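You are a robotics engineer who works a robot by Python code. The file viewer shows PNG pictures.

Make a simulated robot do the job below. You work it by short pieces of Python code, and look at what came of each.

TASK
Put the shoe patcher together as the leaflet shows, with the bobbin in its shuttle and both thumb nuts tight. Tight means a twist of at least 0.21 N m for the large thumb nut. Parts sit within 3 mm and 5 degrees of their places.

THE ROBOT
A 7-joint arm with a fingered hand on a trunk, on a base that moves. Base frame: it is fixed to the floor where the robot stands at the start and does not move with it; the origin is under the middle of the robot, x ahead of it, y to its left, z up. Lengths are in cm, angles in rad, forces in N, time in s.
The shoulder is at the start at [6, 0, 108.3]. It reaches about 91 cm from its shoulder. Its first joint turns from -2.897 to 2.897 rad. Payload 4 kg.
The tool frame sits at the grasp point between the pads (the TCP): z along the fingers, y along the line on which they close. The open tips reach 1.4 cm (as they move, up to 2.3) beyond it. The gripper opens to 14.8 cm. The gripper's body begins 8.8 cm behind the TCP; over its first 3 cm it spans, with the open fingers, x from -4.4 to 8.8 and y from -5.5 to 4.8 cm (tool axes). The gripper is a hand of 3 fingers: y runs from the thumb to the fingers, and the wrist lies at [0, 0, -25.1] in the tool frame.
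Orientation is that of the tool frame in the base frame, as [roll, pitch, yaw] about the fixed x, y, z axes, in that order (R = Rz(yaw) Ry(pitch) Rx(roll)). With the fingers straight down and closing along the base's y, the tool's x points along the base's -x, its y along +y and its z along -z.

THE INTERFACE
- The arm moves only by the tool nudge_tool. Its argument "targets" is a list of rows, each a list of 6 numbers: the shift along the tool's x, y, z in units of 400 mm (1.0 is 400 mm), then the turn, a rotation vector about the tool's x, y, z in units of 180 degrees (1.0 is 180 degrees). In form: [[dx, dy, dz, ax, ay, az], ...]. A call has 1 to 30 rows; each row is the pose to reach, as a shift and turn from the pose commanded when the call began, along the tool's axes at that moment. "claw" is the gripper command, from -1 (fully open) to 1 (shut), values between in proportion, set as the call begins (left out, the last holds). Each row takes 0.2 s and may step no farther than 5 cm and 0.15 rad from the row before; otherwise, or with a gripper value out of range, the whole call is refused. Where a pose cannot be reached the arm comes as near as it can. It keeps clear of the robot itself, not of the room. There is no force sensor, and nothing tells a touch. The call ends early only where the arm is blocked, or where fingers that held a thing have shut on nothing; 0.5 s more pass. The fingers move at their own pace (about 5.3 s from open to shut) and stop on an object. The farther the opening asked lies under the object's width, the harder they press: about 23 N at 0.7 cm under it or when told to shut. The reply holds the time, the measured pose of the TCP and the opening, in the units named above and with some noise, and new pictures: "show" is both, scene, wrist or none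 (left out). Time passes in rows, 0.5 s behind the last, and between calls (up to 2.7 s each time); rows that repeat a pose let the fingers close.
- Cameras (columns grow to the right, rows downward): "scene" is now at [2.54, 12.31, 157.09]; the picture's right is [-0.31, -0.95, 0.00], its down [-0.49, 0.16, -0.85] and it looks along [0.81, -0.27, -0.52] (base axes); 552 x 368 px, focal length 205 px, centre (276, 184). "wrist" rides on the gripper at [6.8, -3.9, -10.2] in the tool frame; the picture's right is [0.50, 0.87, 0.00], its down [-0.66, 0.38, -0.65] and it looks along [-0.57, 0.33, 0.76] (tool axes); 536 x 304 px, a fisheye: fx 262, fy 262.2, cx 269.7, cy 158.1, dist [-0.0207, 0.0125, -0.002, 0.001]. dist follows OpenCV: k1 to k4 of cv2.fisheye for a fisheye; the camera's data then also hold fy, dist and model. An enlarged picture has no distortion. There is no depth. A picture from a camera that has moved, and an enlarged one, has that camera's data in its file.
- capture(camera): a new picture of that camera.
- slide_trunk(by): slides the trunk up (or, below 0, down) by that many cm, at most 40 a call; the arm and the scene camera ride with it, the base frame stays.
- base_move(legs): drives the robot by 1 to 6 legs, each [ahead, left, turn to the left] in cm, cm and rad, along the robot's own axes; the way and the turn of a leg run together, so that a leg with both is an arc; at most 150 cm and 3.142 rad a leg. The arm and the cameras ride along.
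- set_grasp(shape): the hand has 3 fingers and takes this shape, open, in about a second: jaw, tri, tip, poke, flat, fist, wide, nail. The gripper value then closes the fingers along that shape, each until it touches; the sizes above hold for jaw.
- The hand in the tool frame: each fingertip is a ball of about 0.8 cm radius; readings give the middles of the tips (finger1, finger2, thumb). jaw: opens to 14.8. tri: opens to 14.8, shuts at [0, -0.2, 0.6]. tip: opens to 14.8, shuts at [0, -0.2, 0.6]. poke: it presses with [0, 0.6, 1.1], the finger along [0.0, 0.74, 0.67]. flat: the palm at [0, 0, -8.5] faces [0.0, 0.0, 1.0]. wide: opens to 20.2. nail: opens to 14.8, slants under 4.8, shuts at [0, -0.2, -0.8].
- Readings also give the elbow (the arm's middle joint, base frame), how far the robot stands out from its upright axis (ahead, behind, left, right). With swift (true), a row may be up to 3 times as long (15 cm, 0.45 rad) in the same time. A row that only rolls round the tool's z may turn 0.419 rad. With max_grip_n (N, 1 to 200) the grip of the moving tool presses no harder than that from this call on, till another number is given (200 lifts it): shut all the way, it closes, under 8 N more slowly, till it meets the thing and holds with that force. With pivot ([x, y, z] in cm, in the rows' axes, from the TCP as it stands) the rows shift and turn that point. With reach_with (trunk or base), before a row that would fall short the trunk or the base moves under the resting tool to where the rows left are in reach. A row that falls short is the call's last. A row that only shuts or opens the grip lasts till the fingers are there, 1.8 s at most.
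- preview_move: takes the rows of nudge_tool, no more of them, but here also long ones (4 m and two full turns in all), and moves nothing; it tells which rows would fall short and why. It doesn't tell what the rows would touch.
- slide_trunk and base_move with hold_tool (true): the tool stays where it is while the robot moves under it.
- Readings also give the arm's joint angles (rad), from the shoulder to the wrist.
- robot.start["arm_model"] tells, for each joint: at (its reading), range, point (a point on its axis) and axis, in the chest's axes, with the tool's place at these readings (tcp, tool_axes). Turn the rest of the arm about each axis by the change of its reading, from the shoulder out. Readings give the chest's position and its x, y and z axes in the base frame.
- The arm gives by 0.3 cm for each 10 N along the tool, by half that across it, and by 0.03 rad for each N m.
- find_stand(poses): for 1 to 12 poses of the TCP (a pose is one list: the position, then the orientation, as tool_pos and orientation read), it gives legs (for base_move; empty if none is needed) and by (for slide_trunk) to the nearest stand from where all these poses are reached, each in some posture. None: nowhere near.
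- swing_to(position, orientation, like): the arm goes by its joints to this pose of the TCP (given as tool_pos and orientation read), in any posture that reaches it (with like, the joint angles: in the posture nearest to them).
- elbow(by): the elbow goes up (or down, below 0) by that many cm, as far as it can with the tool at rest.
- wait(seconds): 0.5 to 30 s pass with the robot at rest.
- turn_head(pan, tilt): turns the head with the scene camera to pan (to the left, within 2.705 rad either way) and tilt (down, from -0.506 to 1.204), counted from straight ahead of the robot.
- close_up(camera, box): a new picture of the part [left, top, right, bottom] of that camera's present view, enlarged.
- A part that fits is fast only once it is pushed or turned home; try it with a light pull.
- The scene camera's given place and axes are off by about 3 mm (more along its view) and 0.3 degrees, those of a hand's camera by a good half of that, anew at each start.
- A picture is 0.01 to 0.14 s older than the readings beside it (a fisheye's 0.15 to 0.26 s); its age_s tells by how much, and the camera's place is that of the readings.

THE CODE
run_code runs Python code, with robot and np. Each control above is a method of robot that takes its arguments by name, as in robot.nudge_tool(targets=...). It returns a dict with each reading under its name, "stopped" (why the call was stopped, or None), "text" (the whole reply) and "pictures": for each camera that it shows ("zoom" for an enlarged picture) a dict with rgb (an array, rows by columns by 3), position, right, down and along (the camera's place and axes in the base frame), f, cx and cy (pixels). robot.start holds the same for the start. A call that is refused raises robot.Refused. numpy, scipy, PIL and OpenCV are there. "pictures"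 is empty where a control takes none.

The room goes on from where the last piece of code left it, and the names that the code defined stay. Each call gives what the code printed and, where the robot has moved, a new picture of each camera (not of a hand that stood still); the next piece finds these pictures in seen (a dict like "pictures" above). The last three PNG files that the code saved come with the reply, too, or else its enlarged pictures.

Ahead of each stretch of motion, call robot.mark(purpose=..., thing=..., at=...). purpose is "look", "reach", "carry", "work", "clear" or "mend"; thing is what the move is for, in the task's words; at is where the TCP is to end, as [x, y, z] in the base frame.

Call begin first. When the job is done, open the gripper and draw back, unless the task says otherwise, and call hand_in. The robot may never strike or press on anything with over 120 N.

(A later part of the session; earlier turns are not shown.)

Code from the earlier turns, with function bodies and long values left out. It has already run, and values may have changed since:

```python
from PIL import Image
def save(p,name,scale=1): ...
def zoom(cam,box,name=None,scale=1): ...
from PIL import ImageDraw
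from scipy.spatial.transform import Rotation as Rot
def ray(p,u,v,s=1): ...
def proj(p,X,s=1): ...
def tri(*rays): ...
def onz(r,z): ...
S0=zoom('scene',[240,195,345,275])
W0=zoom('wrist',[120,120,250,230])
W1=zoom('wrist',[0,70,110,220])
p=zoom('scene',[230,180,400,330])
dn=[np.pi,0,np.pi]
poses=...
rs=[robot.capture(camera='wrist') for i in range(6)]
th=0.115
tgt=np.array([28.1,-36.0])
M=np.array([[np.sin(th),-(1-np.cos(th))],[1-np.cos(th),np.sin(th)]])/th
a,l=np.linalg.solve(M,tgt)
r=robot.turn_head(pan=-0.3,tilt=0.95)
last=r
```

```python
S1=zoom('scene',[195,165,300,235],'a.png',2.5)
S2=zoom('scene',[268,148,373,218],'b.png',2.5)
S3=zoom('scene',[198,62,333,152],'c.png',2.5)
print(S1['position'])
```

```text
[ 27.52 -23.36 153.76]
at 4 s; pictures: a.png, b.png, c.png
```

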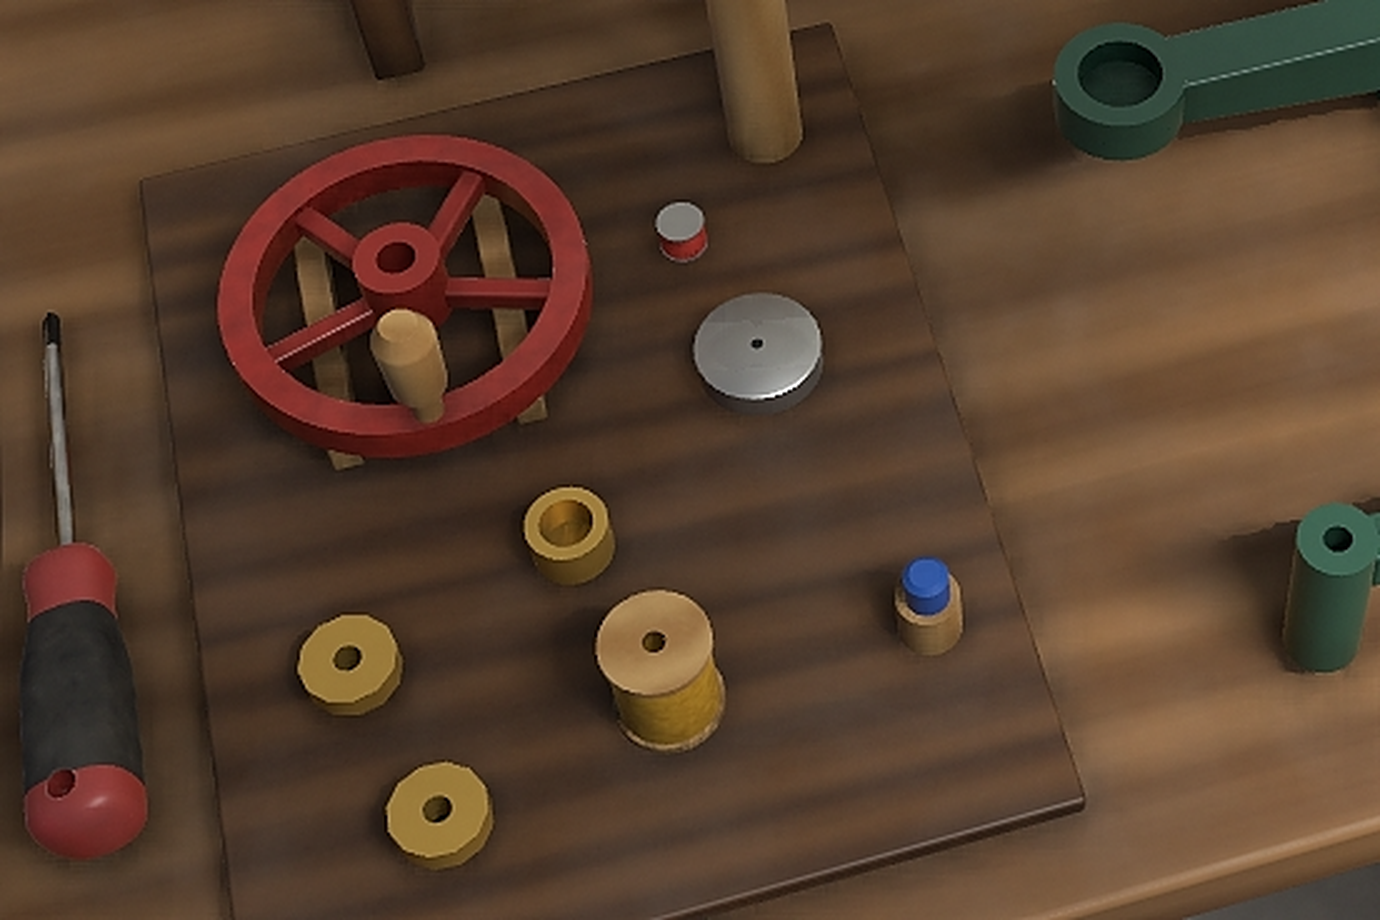

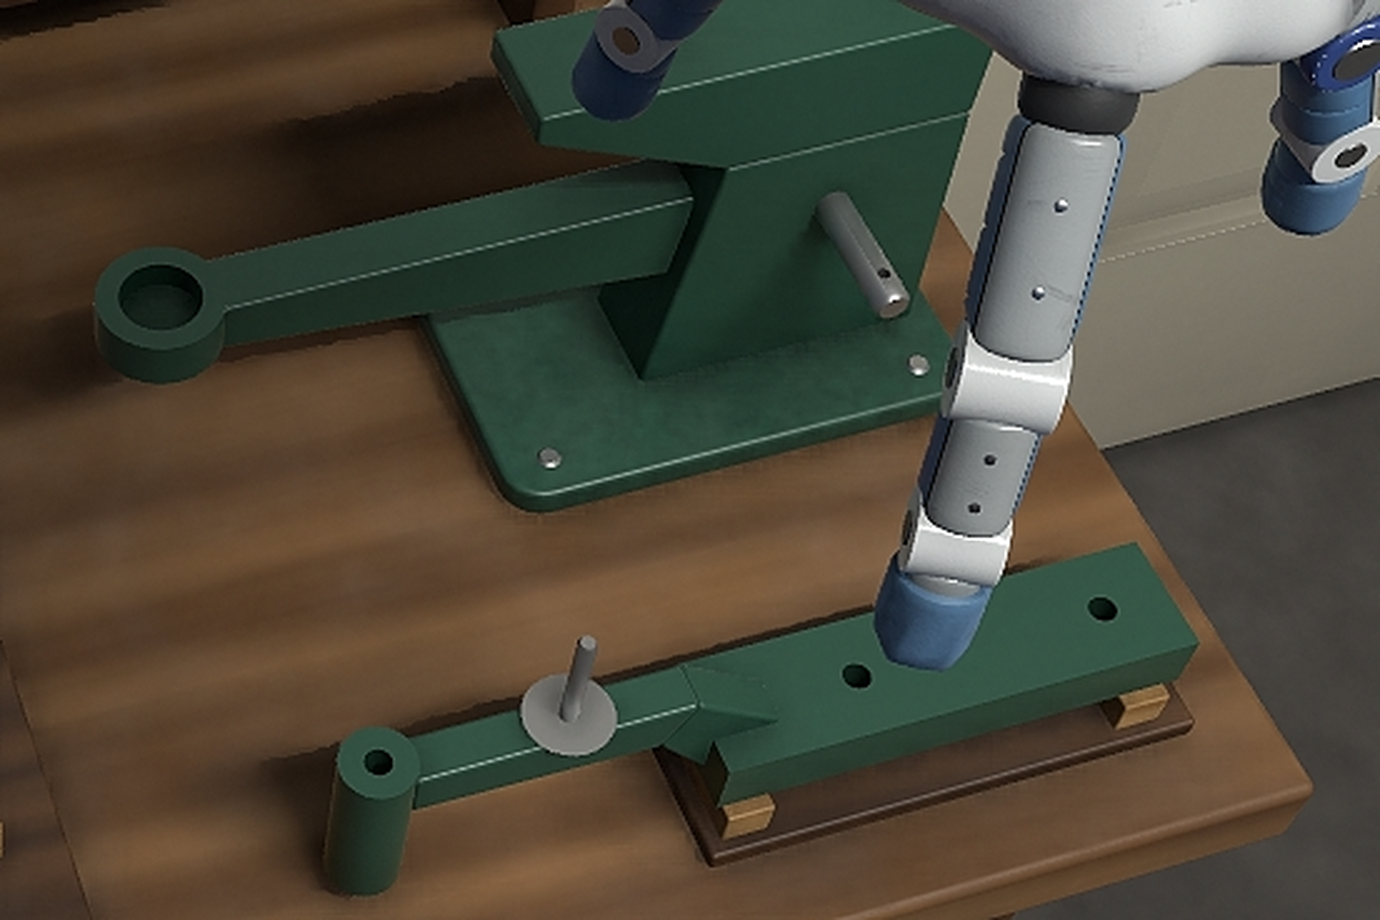

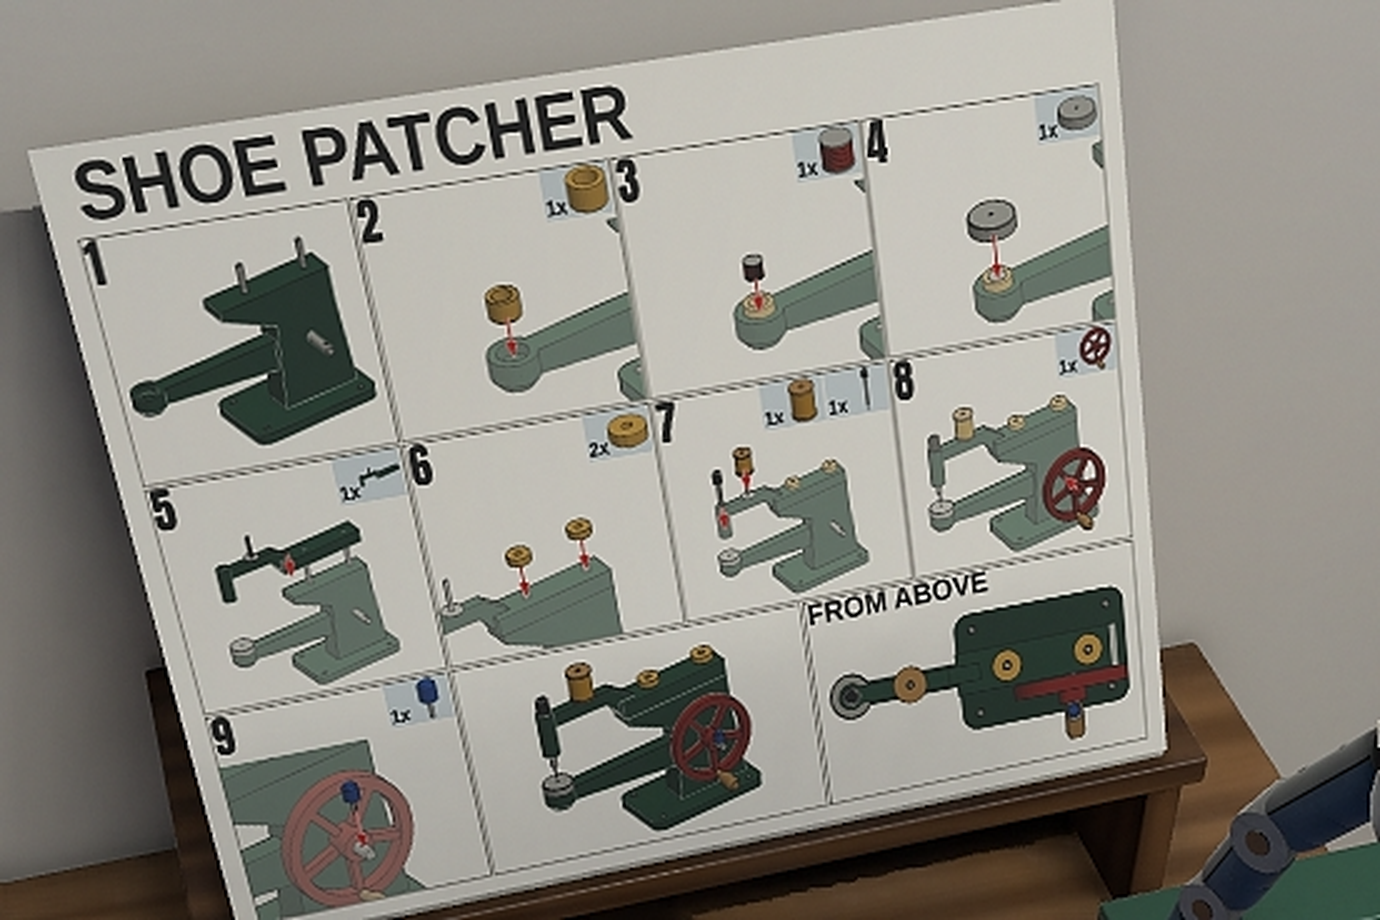

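```python
W2=zoom('wrist',[280,95,400,215],'a.png',2.5)
W3=zoom('wrist',[120,55,290,225],'b.png',2.5)
W4=zoom('wrist',[135,0,305,130],'c.png',2.5)
print(W2['position'])
```

```text
[ 52.53 -51.08 122.83]
at 4 s; pictures: a.png, b.png, c.png
```

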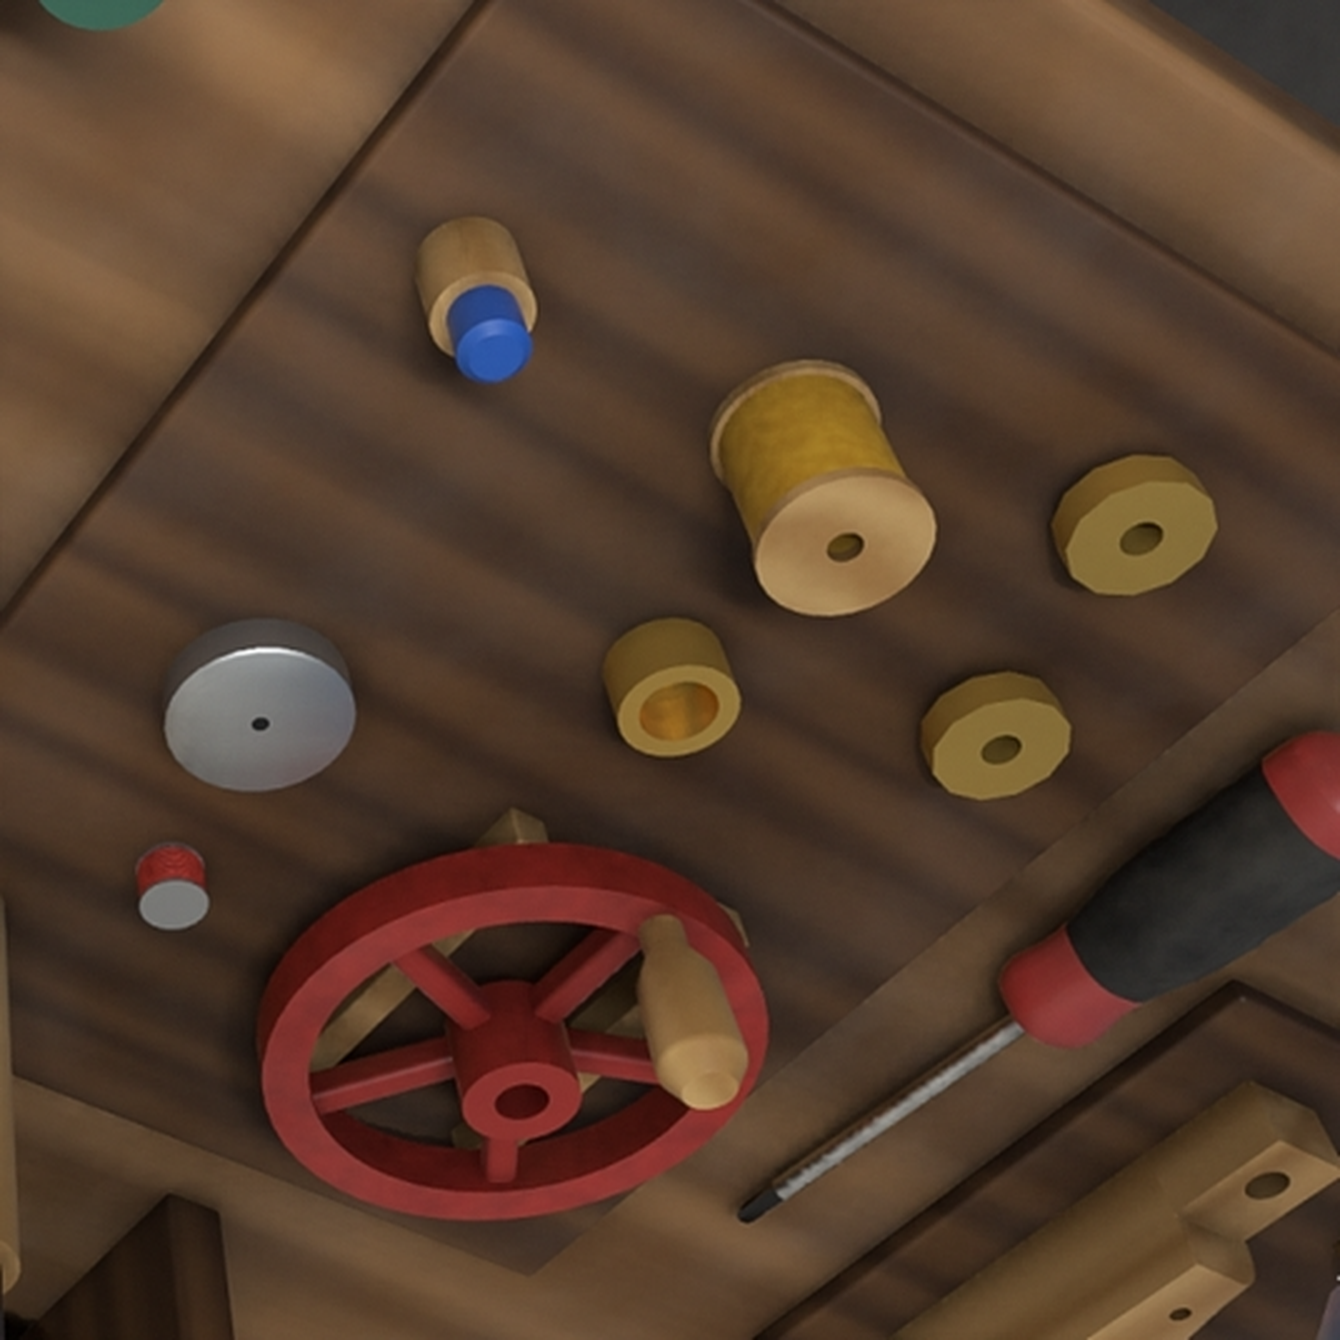

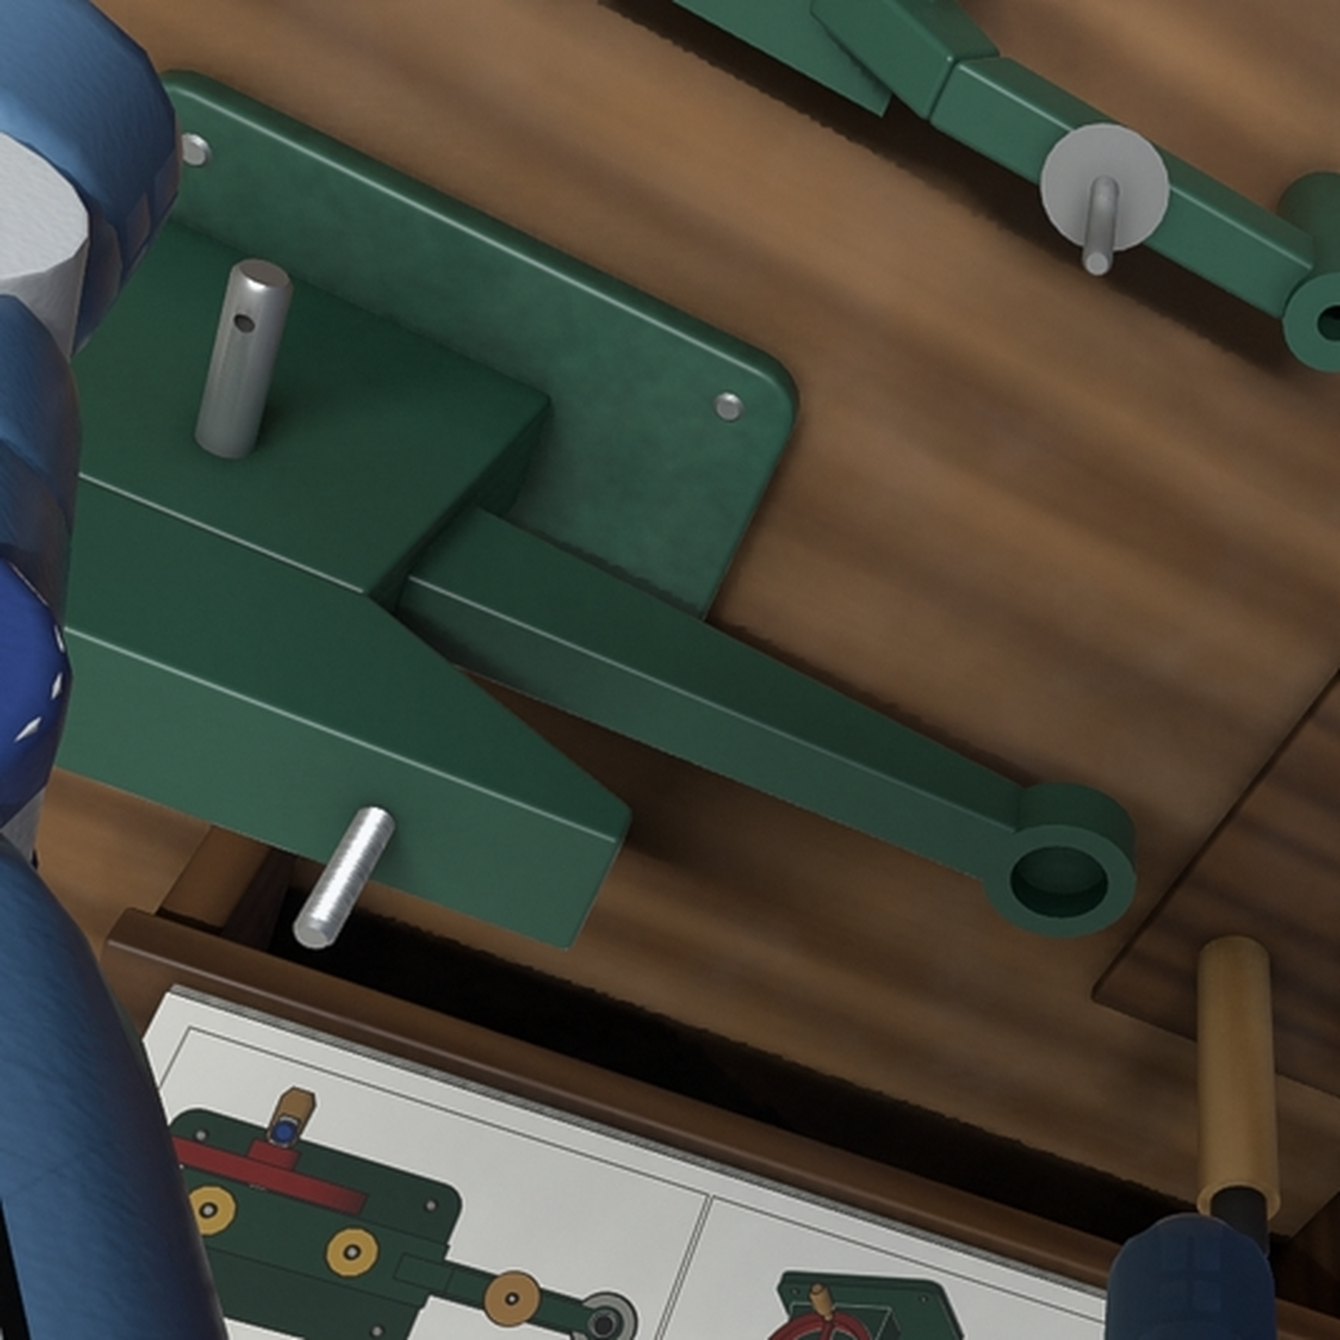

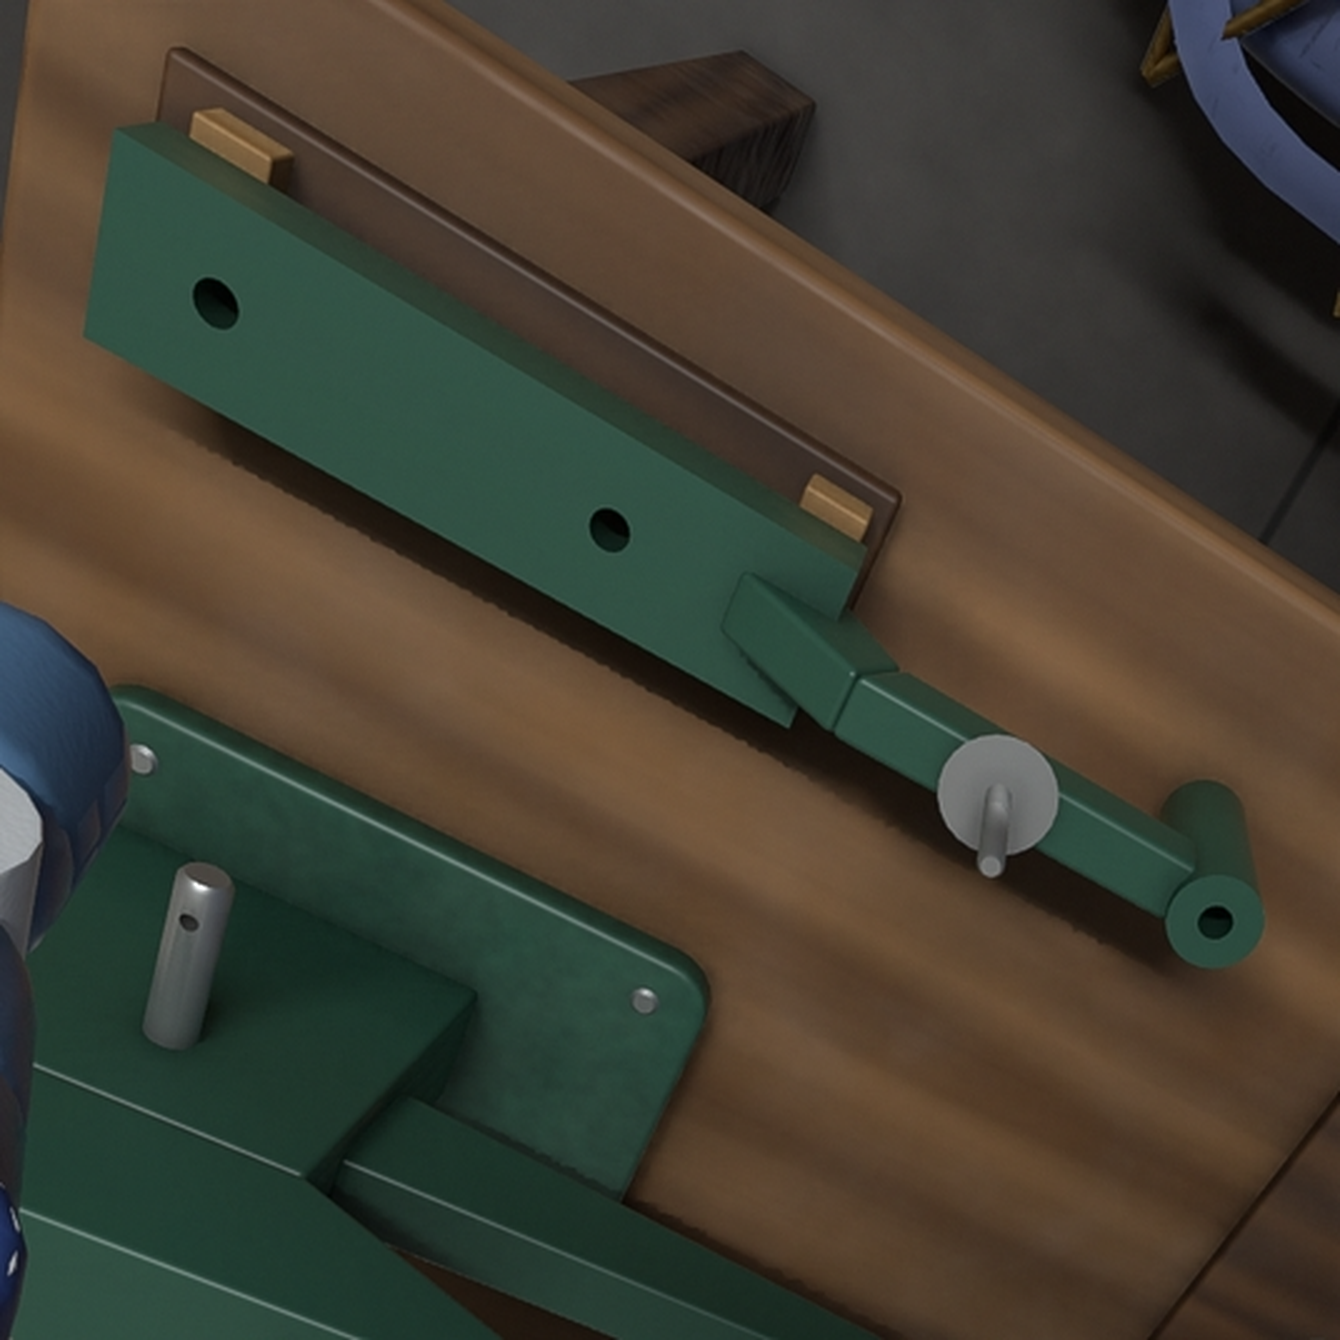

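```python
from scipy.optimize import least_squares
OBS=[]
def add(p,cam,s,sig=1.0,**pts):
    for k,(u,v) in pts.items(): OBS.append((k,{a:b for a,b in p.items() if a!='rgb'},cam,u/s,v/s,sig))
add(S0,'s',2,nutA=(471,538),nutB=(392,470),spool=(580,427),shuttle=(494,388),cap=(565,298),bobbin=(501,245),pin=(712,385),hub=(365,264),socket=(750,123),scrFL=(948,216),boardFR=(824,506))
add(W0,'w',2.5,nutA=(925,537),nutB=(940,700),spool=(587,580),shuttle=(648,694),cap=(353,729),bobbin=(385,865),pin=(233,462),boardFR=(181,112))
add(W1,'w',2.5,scrFR=(604,602),scrFL=(988,706),holeR=(399,374),holeL=(704,465),xhole=(510,727),sppin=(885,660),studL=(503,1083),studR=(173,1022),topFL=(745,1005),armFR=(281,294),armBR=(342,400))
add(S1,'s',2.5,nutA=(437,808),nutB=(347,657),spool=(654,641),shuttle=(566,522),cap=(757,343),bobbin=(680,220),pin=(925,574),hub=(396,257),socket=(1120,73),head=(1338,538),boardFR=(1083,799))
add(S2,'s',2.5,socket=(161,297),head=(378,762),scrFL=(549,457),scrFR=(918,364),xhole=(884,273),holeL=(857,676),holeR=(1102,608),sppin=(587,643),topFL=(543,119),armFR=(1197,644),armBR=(1136,542),shaftend=(896,304))
add(W2,'w',2.5,nutA=(1141,538),nutB=(1001,748),spool=(845,547),shuttle=(679,711),cap=(261,723),bobbin=(174,905),pin=(495,354),hub=(521,1101))
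add(W3,'w',2.5,socket=(1059,880),scrFL=(729,407),scrFR=(196,150),xhole=(244,322),sppin=(1097,263),studL=(313,933),topFL=(615,840),shaftend=(262,273))
add(W4,'w',2.5,holeL=(609,530),holeR=(216,303),head=(1215,922),armFR=(116,129),armBR=(85,335))
CAL={'w':np.zeros(6),'s':np.zeros(6)}; PTS={}; STATE={}
def skey(p): return tuple(np.round(p['position'],3))
def corr(p,cam,c=None,st=None):
    c=CAL[cam] if c is None else c
    if st is None: st=STATE.get(skey(p),np.zeros(6))
    Rm=np.stack([p['right'],p['down'],p['along']],1); U,_,Vt=np.linalg.svd(Rm); Rm=U@Vt
    pos=np.array(p['position'])+Rm@c[:3]+st[:3]
    Rm=Rot.from_rotvec(st[3:]).as_matrix()@Rm@Rot.from_rotvec(c[3:]).as_matrix()
    q=dict(p); q.update(position=pos,right=Rm[:,0],down=Rm[:,1],along=Rm[:,2]); return q
SIGST=np.array([.03,.03,.03,.0005,.0005,.0005])
def BA(verbose=True):
    names=[k for k in dict.fromkeys(o[0] for o in OBS) if len({skey(o[1]) for o in OBS if o[0]==k})>1]
    obs=[o for o in OBS if o[0] in names]
    sts=list(dict.fromkeys(skey(o[1]) for o in obs))
    X0=np.array([tri(*[ray(corr(o[1],o[2]),o[3],o[4]) for o in obs if o[0]==k])[0] for k in names])
    ni=np.array([names.index(o[0]) for o in obs]); si=np.array([sts.index(skey(o[1])) for o in obs]); ci=np.array([0 if o[2]=='w' else 1 for o in obs])
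    Rs=Rot.from_matrix([np.stack([o[1]['right'],o[1]['down'],o[1]['along']],1) for o in obs]); Ps=np.array([o[1]['position'] for o in obs])
    F=np.array([o[1]['f'] for o in obs]); UV=np.array([[o[3]-o[1]['cx'],o[4]-o[1]['cy']] for o in obs]); SG=np.array([o[5] for o in obs])*0.5
    def res(x):
        c=x[:12].reshape(2,6); st=x[12:12+6*len(sts)].reshape(-1,6); X=x[12+6*len(sts):].reshape(-1,3)
        pos=Ps+Rs.apply(c[ci,:3])+st[si,:3]; R=Rot.from_rotvec(st[si,3:])*Rs*Rot.from_rotvec(c[ci,3:])
        Y=R.inv().apply(X[ni]-pos); e=(Y[:,:2]/Y[:,2:]*F[:,None]-UV)/SG[:,None]
        return np.concatenate([e.ravel(),c[0]/[.17,.17,.25,.003,.003,.003],c[1]/[.3,.3,.5,.005,.005,.005],(st/SIGST).ravel()])
    x0=np.concatenate([CAL['w'],CAL['s'],np.zeros(6*len(sts)),X0.ravel()])
    s=least_squares(res,x0,x_scale='jac',loss='soft_l1',f_scale=2.); x=s.x
    sd=np.sqrt(np.diag(np.linalg.inv(s.jac.T@s.jac)))
    CAL['w'],CAL['s']=x[:6],x[6:12]
    for i,k in enumerate(sts): STATE[k]=x[12+6*i:18+6*i]
    X=x[12+6*len(sts):].reshape(-1,3); sX=sd[12+6*len(sts):].reshape(-1,3)
    e=np.linalg.norm(res(x)[:2*len(obs)].reshape(-1,2),axis=1)
    print('calw',np.round(x[:6],4).tolist(),'sd',np.round(sd[:6],4).tolist()); print('cals',np.round(x[6:12],4).tolist())
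    for i,k in enumerate(names):
        PTS[k]=X[i]
        if verbose is True or (verbose and k in verbose): print(k,X[i],sX[i].round(2),e[ni==i].round(1))
BA()
```

```text
calw [0.0744, -0.1023, 0.0633, -0.0023, -0.0029, 0.0018] sd [0.148, 0.1588, 0.1712, 0.0023, 0.0013, 0.0012]
cals [0.0551, -0.2562, -0.0352, 0.0008, -0.0032, -0.0002]
nutA [ 63.318 -11.079  80.019] [0.18 0.17 0.19] [0.3 0.6 0.  0.3]
nutB [68.777 -8.633 80.025] [0.18 0.17 0.2 ] [0.4 0.7 0.5 0.6]
spool [ 66.167 -18.077  82.723] [0.17 0.17 0.19] [0.4 0.4 0.2 0.4]
shuttle [ 72.052 -15.588  80.457] [0.18 0.17 0.2 ] [1.8 1.  0.2 0.2]
cap [ 78.048 -22.255  79.893] [0.18 0.17 0.2 ] [0.6 0.5 0.3 0.6]
bobbin [ 83.403 -20.241  80.053] [0.18 0.17 0.21] [0.1 0.5 0.5 0.4]
pin [ 67.288 -26.312  82.021] [0.17 0.17 0.19] [0.6 0.9 0.2 0.3]
hub [ 81.743 -11.117  82.549] [0.18 0.17 0.21] [0.4 0.2 0.3]
socket [ 80.842 -34.913  87.704] [0.17 0.17 0.21] [0.8 0.3 0.2 0.6]
scrFL [ 78.204 -48.092  79.267] [0.18 0.18 0.21] [1.3 0.7 0.5 0.8]
boardFR [ 60.772 -29.926  78.536] [0.19 0.18 0.21] [1.5 1.  0.7]
scrFR [ 79.687 -61.885  79.315] [0.18 0.19 0.22] [1.1 0.5 0.5]
holeR [ 67.27  -62.628  82.265] [0.18 0.19 0.21] [0.2 0.6 0.3]
holeL [ 66.34  -54.17   82.255] [0.17 0.18 0.2 ] [0.3 0.3 0.4]
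xhole [ 77.739 -57.948  87.474] [0.17 0.18 0.21] [0.2 0.2 0.2]
sppin [ 65.214 -44.184  88.889] [0.17 0.17 0.19] [0.3 0.6 0.2]
studL [ 82.596 -50.871  97.945] [0.17 0.17 0.2 ] [0.3 0.2]
topFL [ 80.284 -46.428  94.26 ] [0.17 0.17 0.2 ] [0.9 0.7 0.2]
armFR [ 65.549 -65.11   82.206] [0.18 0.19 0.21] [0.9 1.2 0.6]
armBR [ 69.461 -64.663  82.291] [0.18 0.19 0.21] [0.5 0.4 0.1]
head [ 64.561 -38.217  85.111] [0.17 0.17 0.19] [0.4 0.4 0.1]
shaftend [ 76.654 -58.045  87.124] [0.2  0.18 0.26] [1.1 0.7]
at 4 s; pictures: none, as the robot has not moved
```

```python
from scipy.ndimage import map_coordinates, gaussian_filter
def circ(C,r,n=72,ax=None,ang=None):
    t=np.linspace(0,2*np.pi,n,endpoint=False) if ang is None else np.radians(np.linspace(ang[0],ang[1],n))
    if ax is None: e1,e2=np.array([1.,0,0]),np.array([0,1.,0])
    else:
        ax=np.asarray(ax,float);ax=ax/np.linalg.norm(ax)
        ref=np.array([1.,0,0]) if abs(ax[2])>0.7 else np.array([0,0,1.])
        e1=ref-ax*(ref@ax);e1/=np.linalg.norm(e1);e2=np.cross(ax,e1)
    return np.asarray(C)+r*(np.outer(np.cos(t),e1)+np.outer(np.sin(t),e2))
def edgepts(q,P,N,w):
    img=gaussian_filter(q['rgb'].astype(float),(0.7,0.7,0))
    ts=np.arange(-w,w+.01,.25)
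    S=P[:,None,:]+ts[None,:,None]*N[:,None,:]
    V=np.stack([map_coordinates(img[...,c],[S[...,1]-.5,S[...,0]-.5],order=3,mode='nearest') for c in range(3)],-1)
    G=np.linalg.norm(np.gradient(V,axis=1),axis=2)*4
    i=G.argmax(1); g=G.max(1); ok=(i>0)&(i<len(ts)-1)&(g>2.5)&(P[:,0]>2)&(P[:,1]>2)&(P[:,0]<img.shape[1]-2)&(P[:,1]<img.shape[0]-2)
    return P+ts[i][:,None]*N,ok
def fitc(q,C,r,free='xyr',w=5,ax=None,ang=None,n=90):
    v=np.array([*C,r],float); idx=['xyzr'.index(c) for c in free]
    for ww in (w,w*.6,2,2):
        P=proj(q,circ(v[:3],v[3],n,ax,ang)); T=np.gradient(P,axis=0); N=np.stack([T[:,1],-T[:,0]],1); N/=np.linalg.norm(N,axis=1)[:,None]
        E,ok=edgepts(q,P,N,max(ww,2))
        def res(x):
            u=v.copy();u[idx]=x
            return ((proj(q,circ(u[:3],u[3],n,ax,ang))-E)*N).sum(1)[ok]
        s=least_squares(res,v[idx],loss='cauchy',f_scale=max(.4,ww/5)); v[idx]=s.x
    return v,round(float(np.median(abs(s.fun))),2),int(ok.sum())
def over(q,curves,name,s=2.5,pts=(),crop=None):
    im=Image.fromarray(q['rgb']); im=im.resize((int(im.width*s),int(im.height*s)),Image.LANCZOS); d=ImageDraw.Draw(im)
    cols=['cyan','magenta','yellow','red','lime','white']
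    for i,c in enumerate(curves):
        for u,v in proj(q,c,s): d.ellipse([u-1.3,v-1.3,u+.3,v+.3],fill=cols[i%6])
    for X in pts:
        u,v=proj(q,X,s); d.line([u-6,v,u+6,v],fill='red'); d.line([u,v-6,u,v+6],fill='red')
    if crop: im=im.crop(crop)
    im.save(name)
DIM={}
for nm,r0 in [('nutA',1.5),('nutA',.43),('nutB',1.5),('spool',1.65),('spool',.33),('shuttle',1.3),('shuttle',.85),('cap',2.0),('bobbin',.78),('hub',1.3),('hub',.6)]:
    for p,c in ((W0,'w'),(W2,'w'),(S1,'s')):
        if nm=='hub' and p is W0: continue
        q=corr(p,c); v,e,n=fitc(q,PTS[nm],r0,w=3)
        a=np.degrees(np.arctan2(*(q['position']-v[:3])[1::-1]))
        b=fitc(q,[v[0],v[1],78.65],v[3],'z',w=4,ang=(a-60,a+60)) if r0>.7 and nm!='hub' and r0!=.85 else None
        print(nm,v,e,n,'' if b is None else (round(b[0][2],2),b[1:]))
for nm,r0,ps in [('socket',1.35,(W3,S1,S2)),('socket',2.0,(W3,S1,S2)),('holeL',.43,(W4,S2)),('holeR',.43,(W4,S2)),('head',.4,(W4,S2)),('head',1.1,(W4,S2))]:
    for p in ps: print(nm,*fitc(corr(p,'s' if p['rgb'].shape[0]==368 else 'w'),PTS[nm],r0,w=3))
```

```text
nutA [ 63.363 -11.056  80.019   1.482] 0.25 90 (np.float64(79.11), (0.25, 90))
nutA [ 63.329 -11.055  80.019   1.476] 0.25 90 (np.float64(79.11), (0.25, 90))
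nutA [ 63.273 -11.089  80.019   1.479] 0.23 90 (np.float64(79.12), (0.24, 89))
nutA [ 63.358 -11.055  80.019   0.425] 0.0 90 
nutA [ 63.326 -11.06   80.019   0.428] 0.0 90 
nutA [ 63.274 -11.087  80.019   0.423] 0.01 90 
nutB [68.847 -8.601 80.025  1.484] 0.22 90 (np.float64(79.12), (0.13, 90))
nutB [68.798 -8.591 80.025  1.478] 0.24 90 (np.float64(79.11), (0.25, 90))
nutB [68.742 -8.63  80.025  1.482] 0.23 90 (np.float64(79.13), (0.25, 90))
spool [ 66.211 -18.059  82.723   1.706] 0.01 88 (np.float64(78.72), (0.01, 65))
spool [ 66.182 -18.053  82.723   1.707] 0.0 90 (np.float64(78.73), (0.01, 78))
spool [ 66.131 -18.083  82.723   1.707] 0.01 89 (np.float64(78.99), (0.25, 86))
spool [ 66.209 -18.056  82.723   0.345] 0.0 90 
spool [ 66.182 -18.05   82.723   0.35 ] 0.0 90 
spool [ 66.129 -18.073  82.723   0.343] 0.01 90 
shuttle [ 72.087 -15.558  80.457   1.309] 0.01 90 (np.float64(78.87), (0.25, 86))
shuttle [ 72.063 -15.571  80.457   1.307] 0.01 90 (np.float64(78.87), (0.0, 90))
shuttle [ 72.002 -15.589  80.457   1.307] 0.03 90 (np.float64(78.88), (0.0, 90))
shuttle [ 72.088 -15.555  80.457   0.848] 0.01 90 
shuttle [ 72.068 -15.565  80.457   0.848] 0.0 90 
shuttle [ 71.996 -15.582  80.457   0.846] 0.02 90 
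cap [ 77.948 -22.222  79.893   2.104] 0.04 90 (np.float64(78.89), (0.21, 76))
cap [ 78.007 -22.321  79.893   2.097] 0.02 90 (np.float64(78.9), (0.01, 89))
cap [ 77.927 -22.26   79.893   2.097] 0.01 90 (np.float64(78.89), (0.25, 88))
bobbin [ 83.463 -20.24   80.053   0.811] 0.0 90 (np.float64(78.96), (0.3, 90))
bobbin [ 83.418 -20.219  80.053   0.808] 0.0 90 (np.float64(78.94), (0.48, 85))
bobbin [ 83.348 -20.25   80.053   0.809] 0.0 90 (np.float64(78.79), (0.02, 90))
hub [ 81.769 -11.063  82.549   1.408] 0.01 88 
hub [ 81.702 -11.11   82.549   1.409] 0.01 89 
hub [ 81.769 -11.061  82.549   0.635] 0.0 90 
hub [ 81.704 -11.108  82.549   0.628] 0.01 90 
socket [ 80.899 -34.855  87.704   1.348] 0.01 90
socket [ 80.82  -34.913  87.704   1.342] 0.01 90
socket [ 80.829 -34.907  87.704   1.344] 0.01 90
socket [ 80.899 -34.854  87.704   2.111] 0.02 77
socket [ 80.832 -34.916  87.704   2.103] 0.01 79
socket [ 80.83  -34.913  87.704   2.105] 0.0 75
holeL [ 66.352 -54.147  82.255   0.445] 0.0 90
holeL [ 66.321 -54.167  82.255   0.436] 0.02 90
holeR [ 67.281 -62.624  82.265   0.448] 0.0 90
holeR [ 67.259 -62.635  82.265   0.442] 0.01 90
head [ 64.575 -38.192  85.111   0.427] 0.0 90
head [ 64.536 -38.216  85.111   0.417] 0.01 90
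head [ 64.572 -38.199  85.111   1.202] 0.01 90
head [ 64.532 -38.214  85.111   1.205] 0.02 88
at 4 s; pictures: none, as the robot has not moved
```

```python
def edgepts(q,P,N,w):
    img=gaussian_filter(q['rgb'].astype(float),(0.8,0.8,0))
    ts=np.arange(-w,w+.01,.25)
    S=P[:,None,:]+ts[None,:,None]*N[:,None,:]
    V=np.stack([map_coordinates(img[...,c],[S[...,1]-.5,S[...,0]-.5],order=3,mode='nearest') for c in range(3)],-1)
    G=np.linalg.norm(np.gradient(V,axis=1),axis=2)*4
    i=G.argmax(1); g=G.max(1); ok=(i>0)&(i<len(ts)-1)&(g>2.0)&(P[:,0]>2)&(P[:,1]>2)&(P[:,0]<img.shape[1]-2)&(P[:,1]<img.shape[0]-2)
    j=np.clip(i,1,len(ts)-2); k=np.arange(len(j)); a,b,c=G[k,j-1],G[k,j],G[k,j+1]
    off=np.clip(0.5*(a-c)/np.minimum(a-2*b+c,-1e-9),-1,1)*.25
    return P+(ts[j]+off)[:,None]*N,ok
def Rcam(p):
    U,_,Vt=np.linalg.svd(np.stack([p['right'],p['down'],p['along']],1)); return U@Vt
R0=np.diag([-1.,1,-1]); RM=R0.T@Rcam(W0); CM=np.array([6.82,-3.95,-10.33])
def toolpose(p):
    R=Rcam(p)@RM.T; return np.array(p['position'])-R@CM,R
def Rd(psi): return Rot.from_euler('z',psi,degrees=True).as_matrix()@R0
CMD=list(toolpose(W2)); print(CMD)
def claw(w): return float(np.clip(1-2*w/14.8,-1,1))
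def rows_of(poses):
    P,R=CMD
    return [[*map(float,R.T@(np.asarray(p)-P)/40),*map(float,Rot.from_matrix(R.T@r).as_rotvec()/np.pi)] for p,r in poses]
def path(wps,v=4.5,w=0.135,rnd=3.0,acc=1.5,vend=None):
    # smooth rows through waypoints [(pos,R)], corners rounded, speed ramped
    K=[(CMD[0],CMD[1])]
    for p,r in wps: K.append((np.asarray(p,float),K[-1][1] if r is None else r))
    D=[];Q=[]
    for (p0,r0),(p1,r1) in zip(K[:-1],K[1:]):
        rv=Rot.from_matrix(r0.T@r1).as_rotvec(); L=max(np.linalg.norm(p1-p0),np.linalg.norm(rv)*v/w); n=max(2,int(L/0.05))
        t=np.arange(n)/n; D.append(p0+np.outer(t,p1-p0)); Q.append((Rot.from_matrix(r0)*Rot.from_rotvec(np.outer(t,rv))).as_matrix())
    D=np.concatenate(D+[K[-1][0][None]]);Q=np.concatenate(Q+[K[-1][1][None]])
    m=min(int(rnd/0.05),len(D)-1)
    if len(K)>2 and m>1:
        A=np.concatenate([D,Q.reshape(-1,9)],1); B=np.pad(A,((m,m),(0,0)),mode='reflect',reflect_type='odd'); k=np.hanning(2*m+3)[1:-1];k/=k.sum()
        A=np.stack([np.convolve(B[:,i],k,'valid') for i in range(12)],1); D=A[:,:3]
        U,_,Vt=np.linalg.svd(A[:,3:].reshape(-1,3,3)); Q=U@Vt
    Rq=Rot.from_matrix(Q)
    ds=np.maximum(np.linalg.norm(np.diff(D,axis=0),axis=1),(Rq[:-1].inv()*Rq[1:]).magnitude()*v/w)+1e-9; s=np.r_[0,np.cumsum(ds)]
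    sm=(s[1:]+s[:-1])/2; vel=np.minimum(v,np.sqrt(2*acc*np.minimum(sm,s[-1]-sm))); T=np.r_[0,np.cumsum(ds/vel)]
    n=max(1,int(np.ceil(T[-1]))); out=[]
    for t in np.linspace(0,T[-1],n+1)[1:]:
        f=np.interp(t,T,np.arange(len(T))); i=min(int(f),len(T)-2); a=f-i
        out.append((D[i]*(1-a)+D[i+1]*a,(Rq[i]*Rot.from_rotvec((Rq[i].inv()*Rq[i+1]).as_rotvec()*a)).as_matrix()))
    return out
LOG=[]
def status(r):
    global last,TP,TR
    last=r
    p=r['pictures'].get('wrist') or robot.capture(camera='wrist')['pictures']['wrist']
    TP,TR=toolpose(p); LOG.append((CMD[0].copy(),CMD[1].copy(),TP,TR,{k:v for k,v in r.items() if k!='pictures'}))
    print('t',r['clock'],'stop',r['stopped'],'tool',TP,'err',TP-CMD[0],'rot(mrad)',(Rot.from_matrix(TR@CMD[1].T).as_rotvec()*1000).round(1),'read',np.array(r['tool_pos'])-TP,'w',r['width'])
def send(poses,w=None,quiet=False,**kw):
    for i in range(0,len(poses),30):
        ps=poses[i:i+30]
        if w is not None: kw['claw']=claw(w)
        r=robot.nudge_tool(targets=rows_of(ps),show='wrist',**kw)
        CMD[0],CMD[1]=np.array(ps[-1][0],float),np.array(ps[-1][1])
        status(r)
        if r['stopped']: print(r['text']); break
    if not quiet: print('  tips',r['fingertips'],'q',r['joint angles'],'trunk',r['trunk travel left (down, up)'])
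    return r
def hold(n=1): return [(CMD[0].copy(),CMD[1].copy())]*n
def mark(pu,th,at): robot.mark(purpose=pu,thing=th,at=[round(float(x),2) for x in at])
def prev(poses): 
    idx=np.unique(np.linspace(0,len(poses)-1,min(30,len(poses))).round().astype(int))
    print(len(poses),robot.preview_move(targets=rows_of([poses[i] for i in idx]))['text'])
q=corr(W3,'w'); print('socket floor',fitc(q,[80.899,-34.855,86.8],1.345,'z',w=5,ang=(-20,70)))
q=corr(S1,'s'); print('shuttle floor',fitc(q,[71.996,-15.582,79.3],.845,'z',w=3,ang=(-30,50)))
sh=PTS['shuttle']
ps=path([([sh[0],sh[1],95],Rd(-35)),([sh[0],sh[1],89.5],None)],v=3.0)
prev(ps)
mark('reach','shuttle',[sh[0],sh[1],80.8])
r=send(ps,w=4.2)
```

```text
[array([ 58.846, -46.38 , 112.494]), array([[-0.993, -0.115, -0.   ],
       [-0.115,  0.993, -0.001],
       [ 0.   , -0.001, -1.   ]])]
socket floor (array([ 80.899, -34.855,  86.705,   1.345]), 0.07, 90)
shuttle floor (array([ 71.996, -15.582,  79.158,   0.845]), 0.17, 71)
17 every row is in reach
fingertips at the last pose, as now bent (base frame): [[68.7, -8.1, 88.9], [80.3, -16.2, 88.9], [67.4, -22.2, 88.9]]
t 8.1 stop None tool [ 71.991 -15.513  89.498] err [-0.061  0.075 -0.002] rot(mrad) [ 2.1  0.1 -1.1] read [ 0.109  0.093 -0.018] w 4.24
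  tips [[2.49, 1.44, 0.63], [-2.42, 1.34, 0.61], [-0.02, -2.93, 0.64]] q [-0.187, 0.494, 0.227, 1.934, -0.159, 0.73, -0.335] trunk [-51.8, 7.2]
at 8 s; pictures: scene, wrist
```

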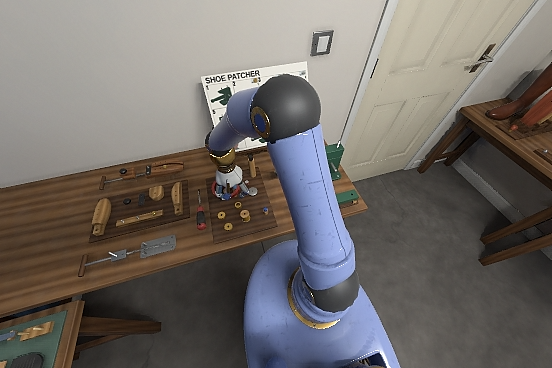

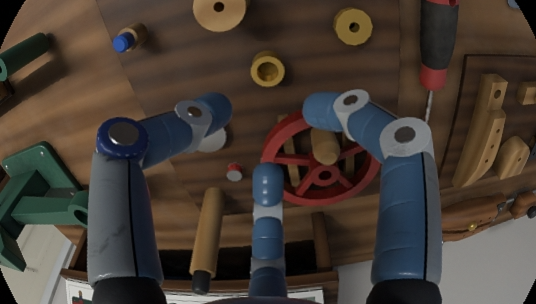

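```python
W5=zoom('wrist',[185,0,385,130],'a.png',2.5)
W6=zoom('wrist',[80,20,450,290],'b.png',2.5)
S4=zoom('scene',[185,150,285,217],'c.png',2.5)
W5b=zoom('wrist',[220,100,390,220])
```

```text
at 8 s; pictures: a.png, b.png, c.png
```

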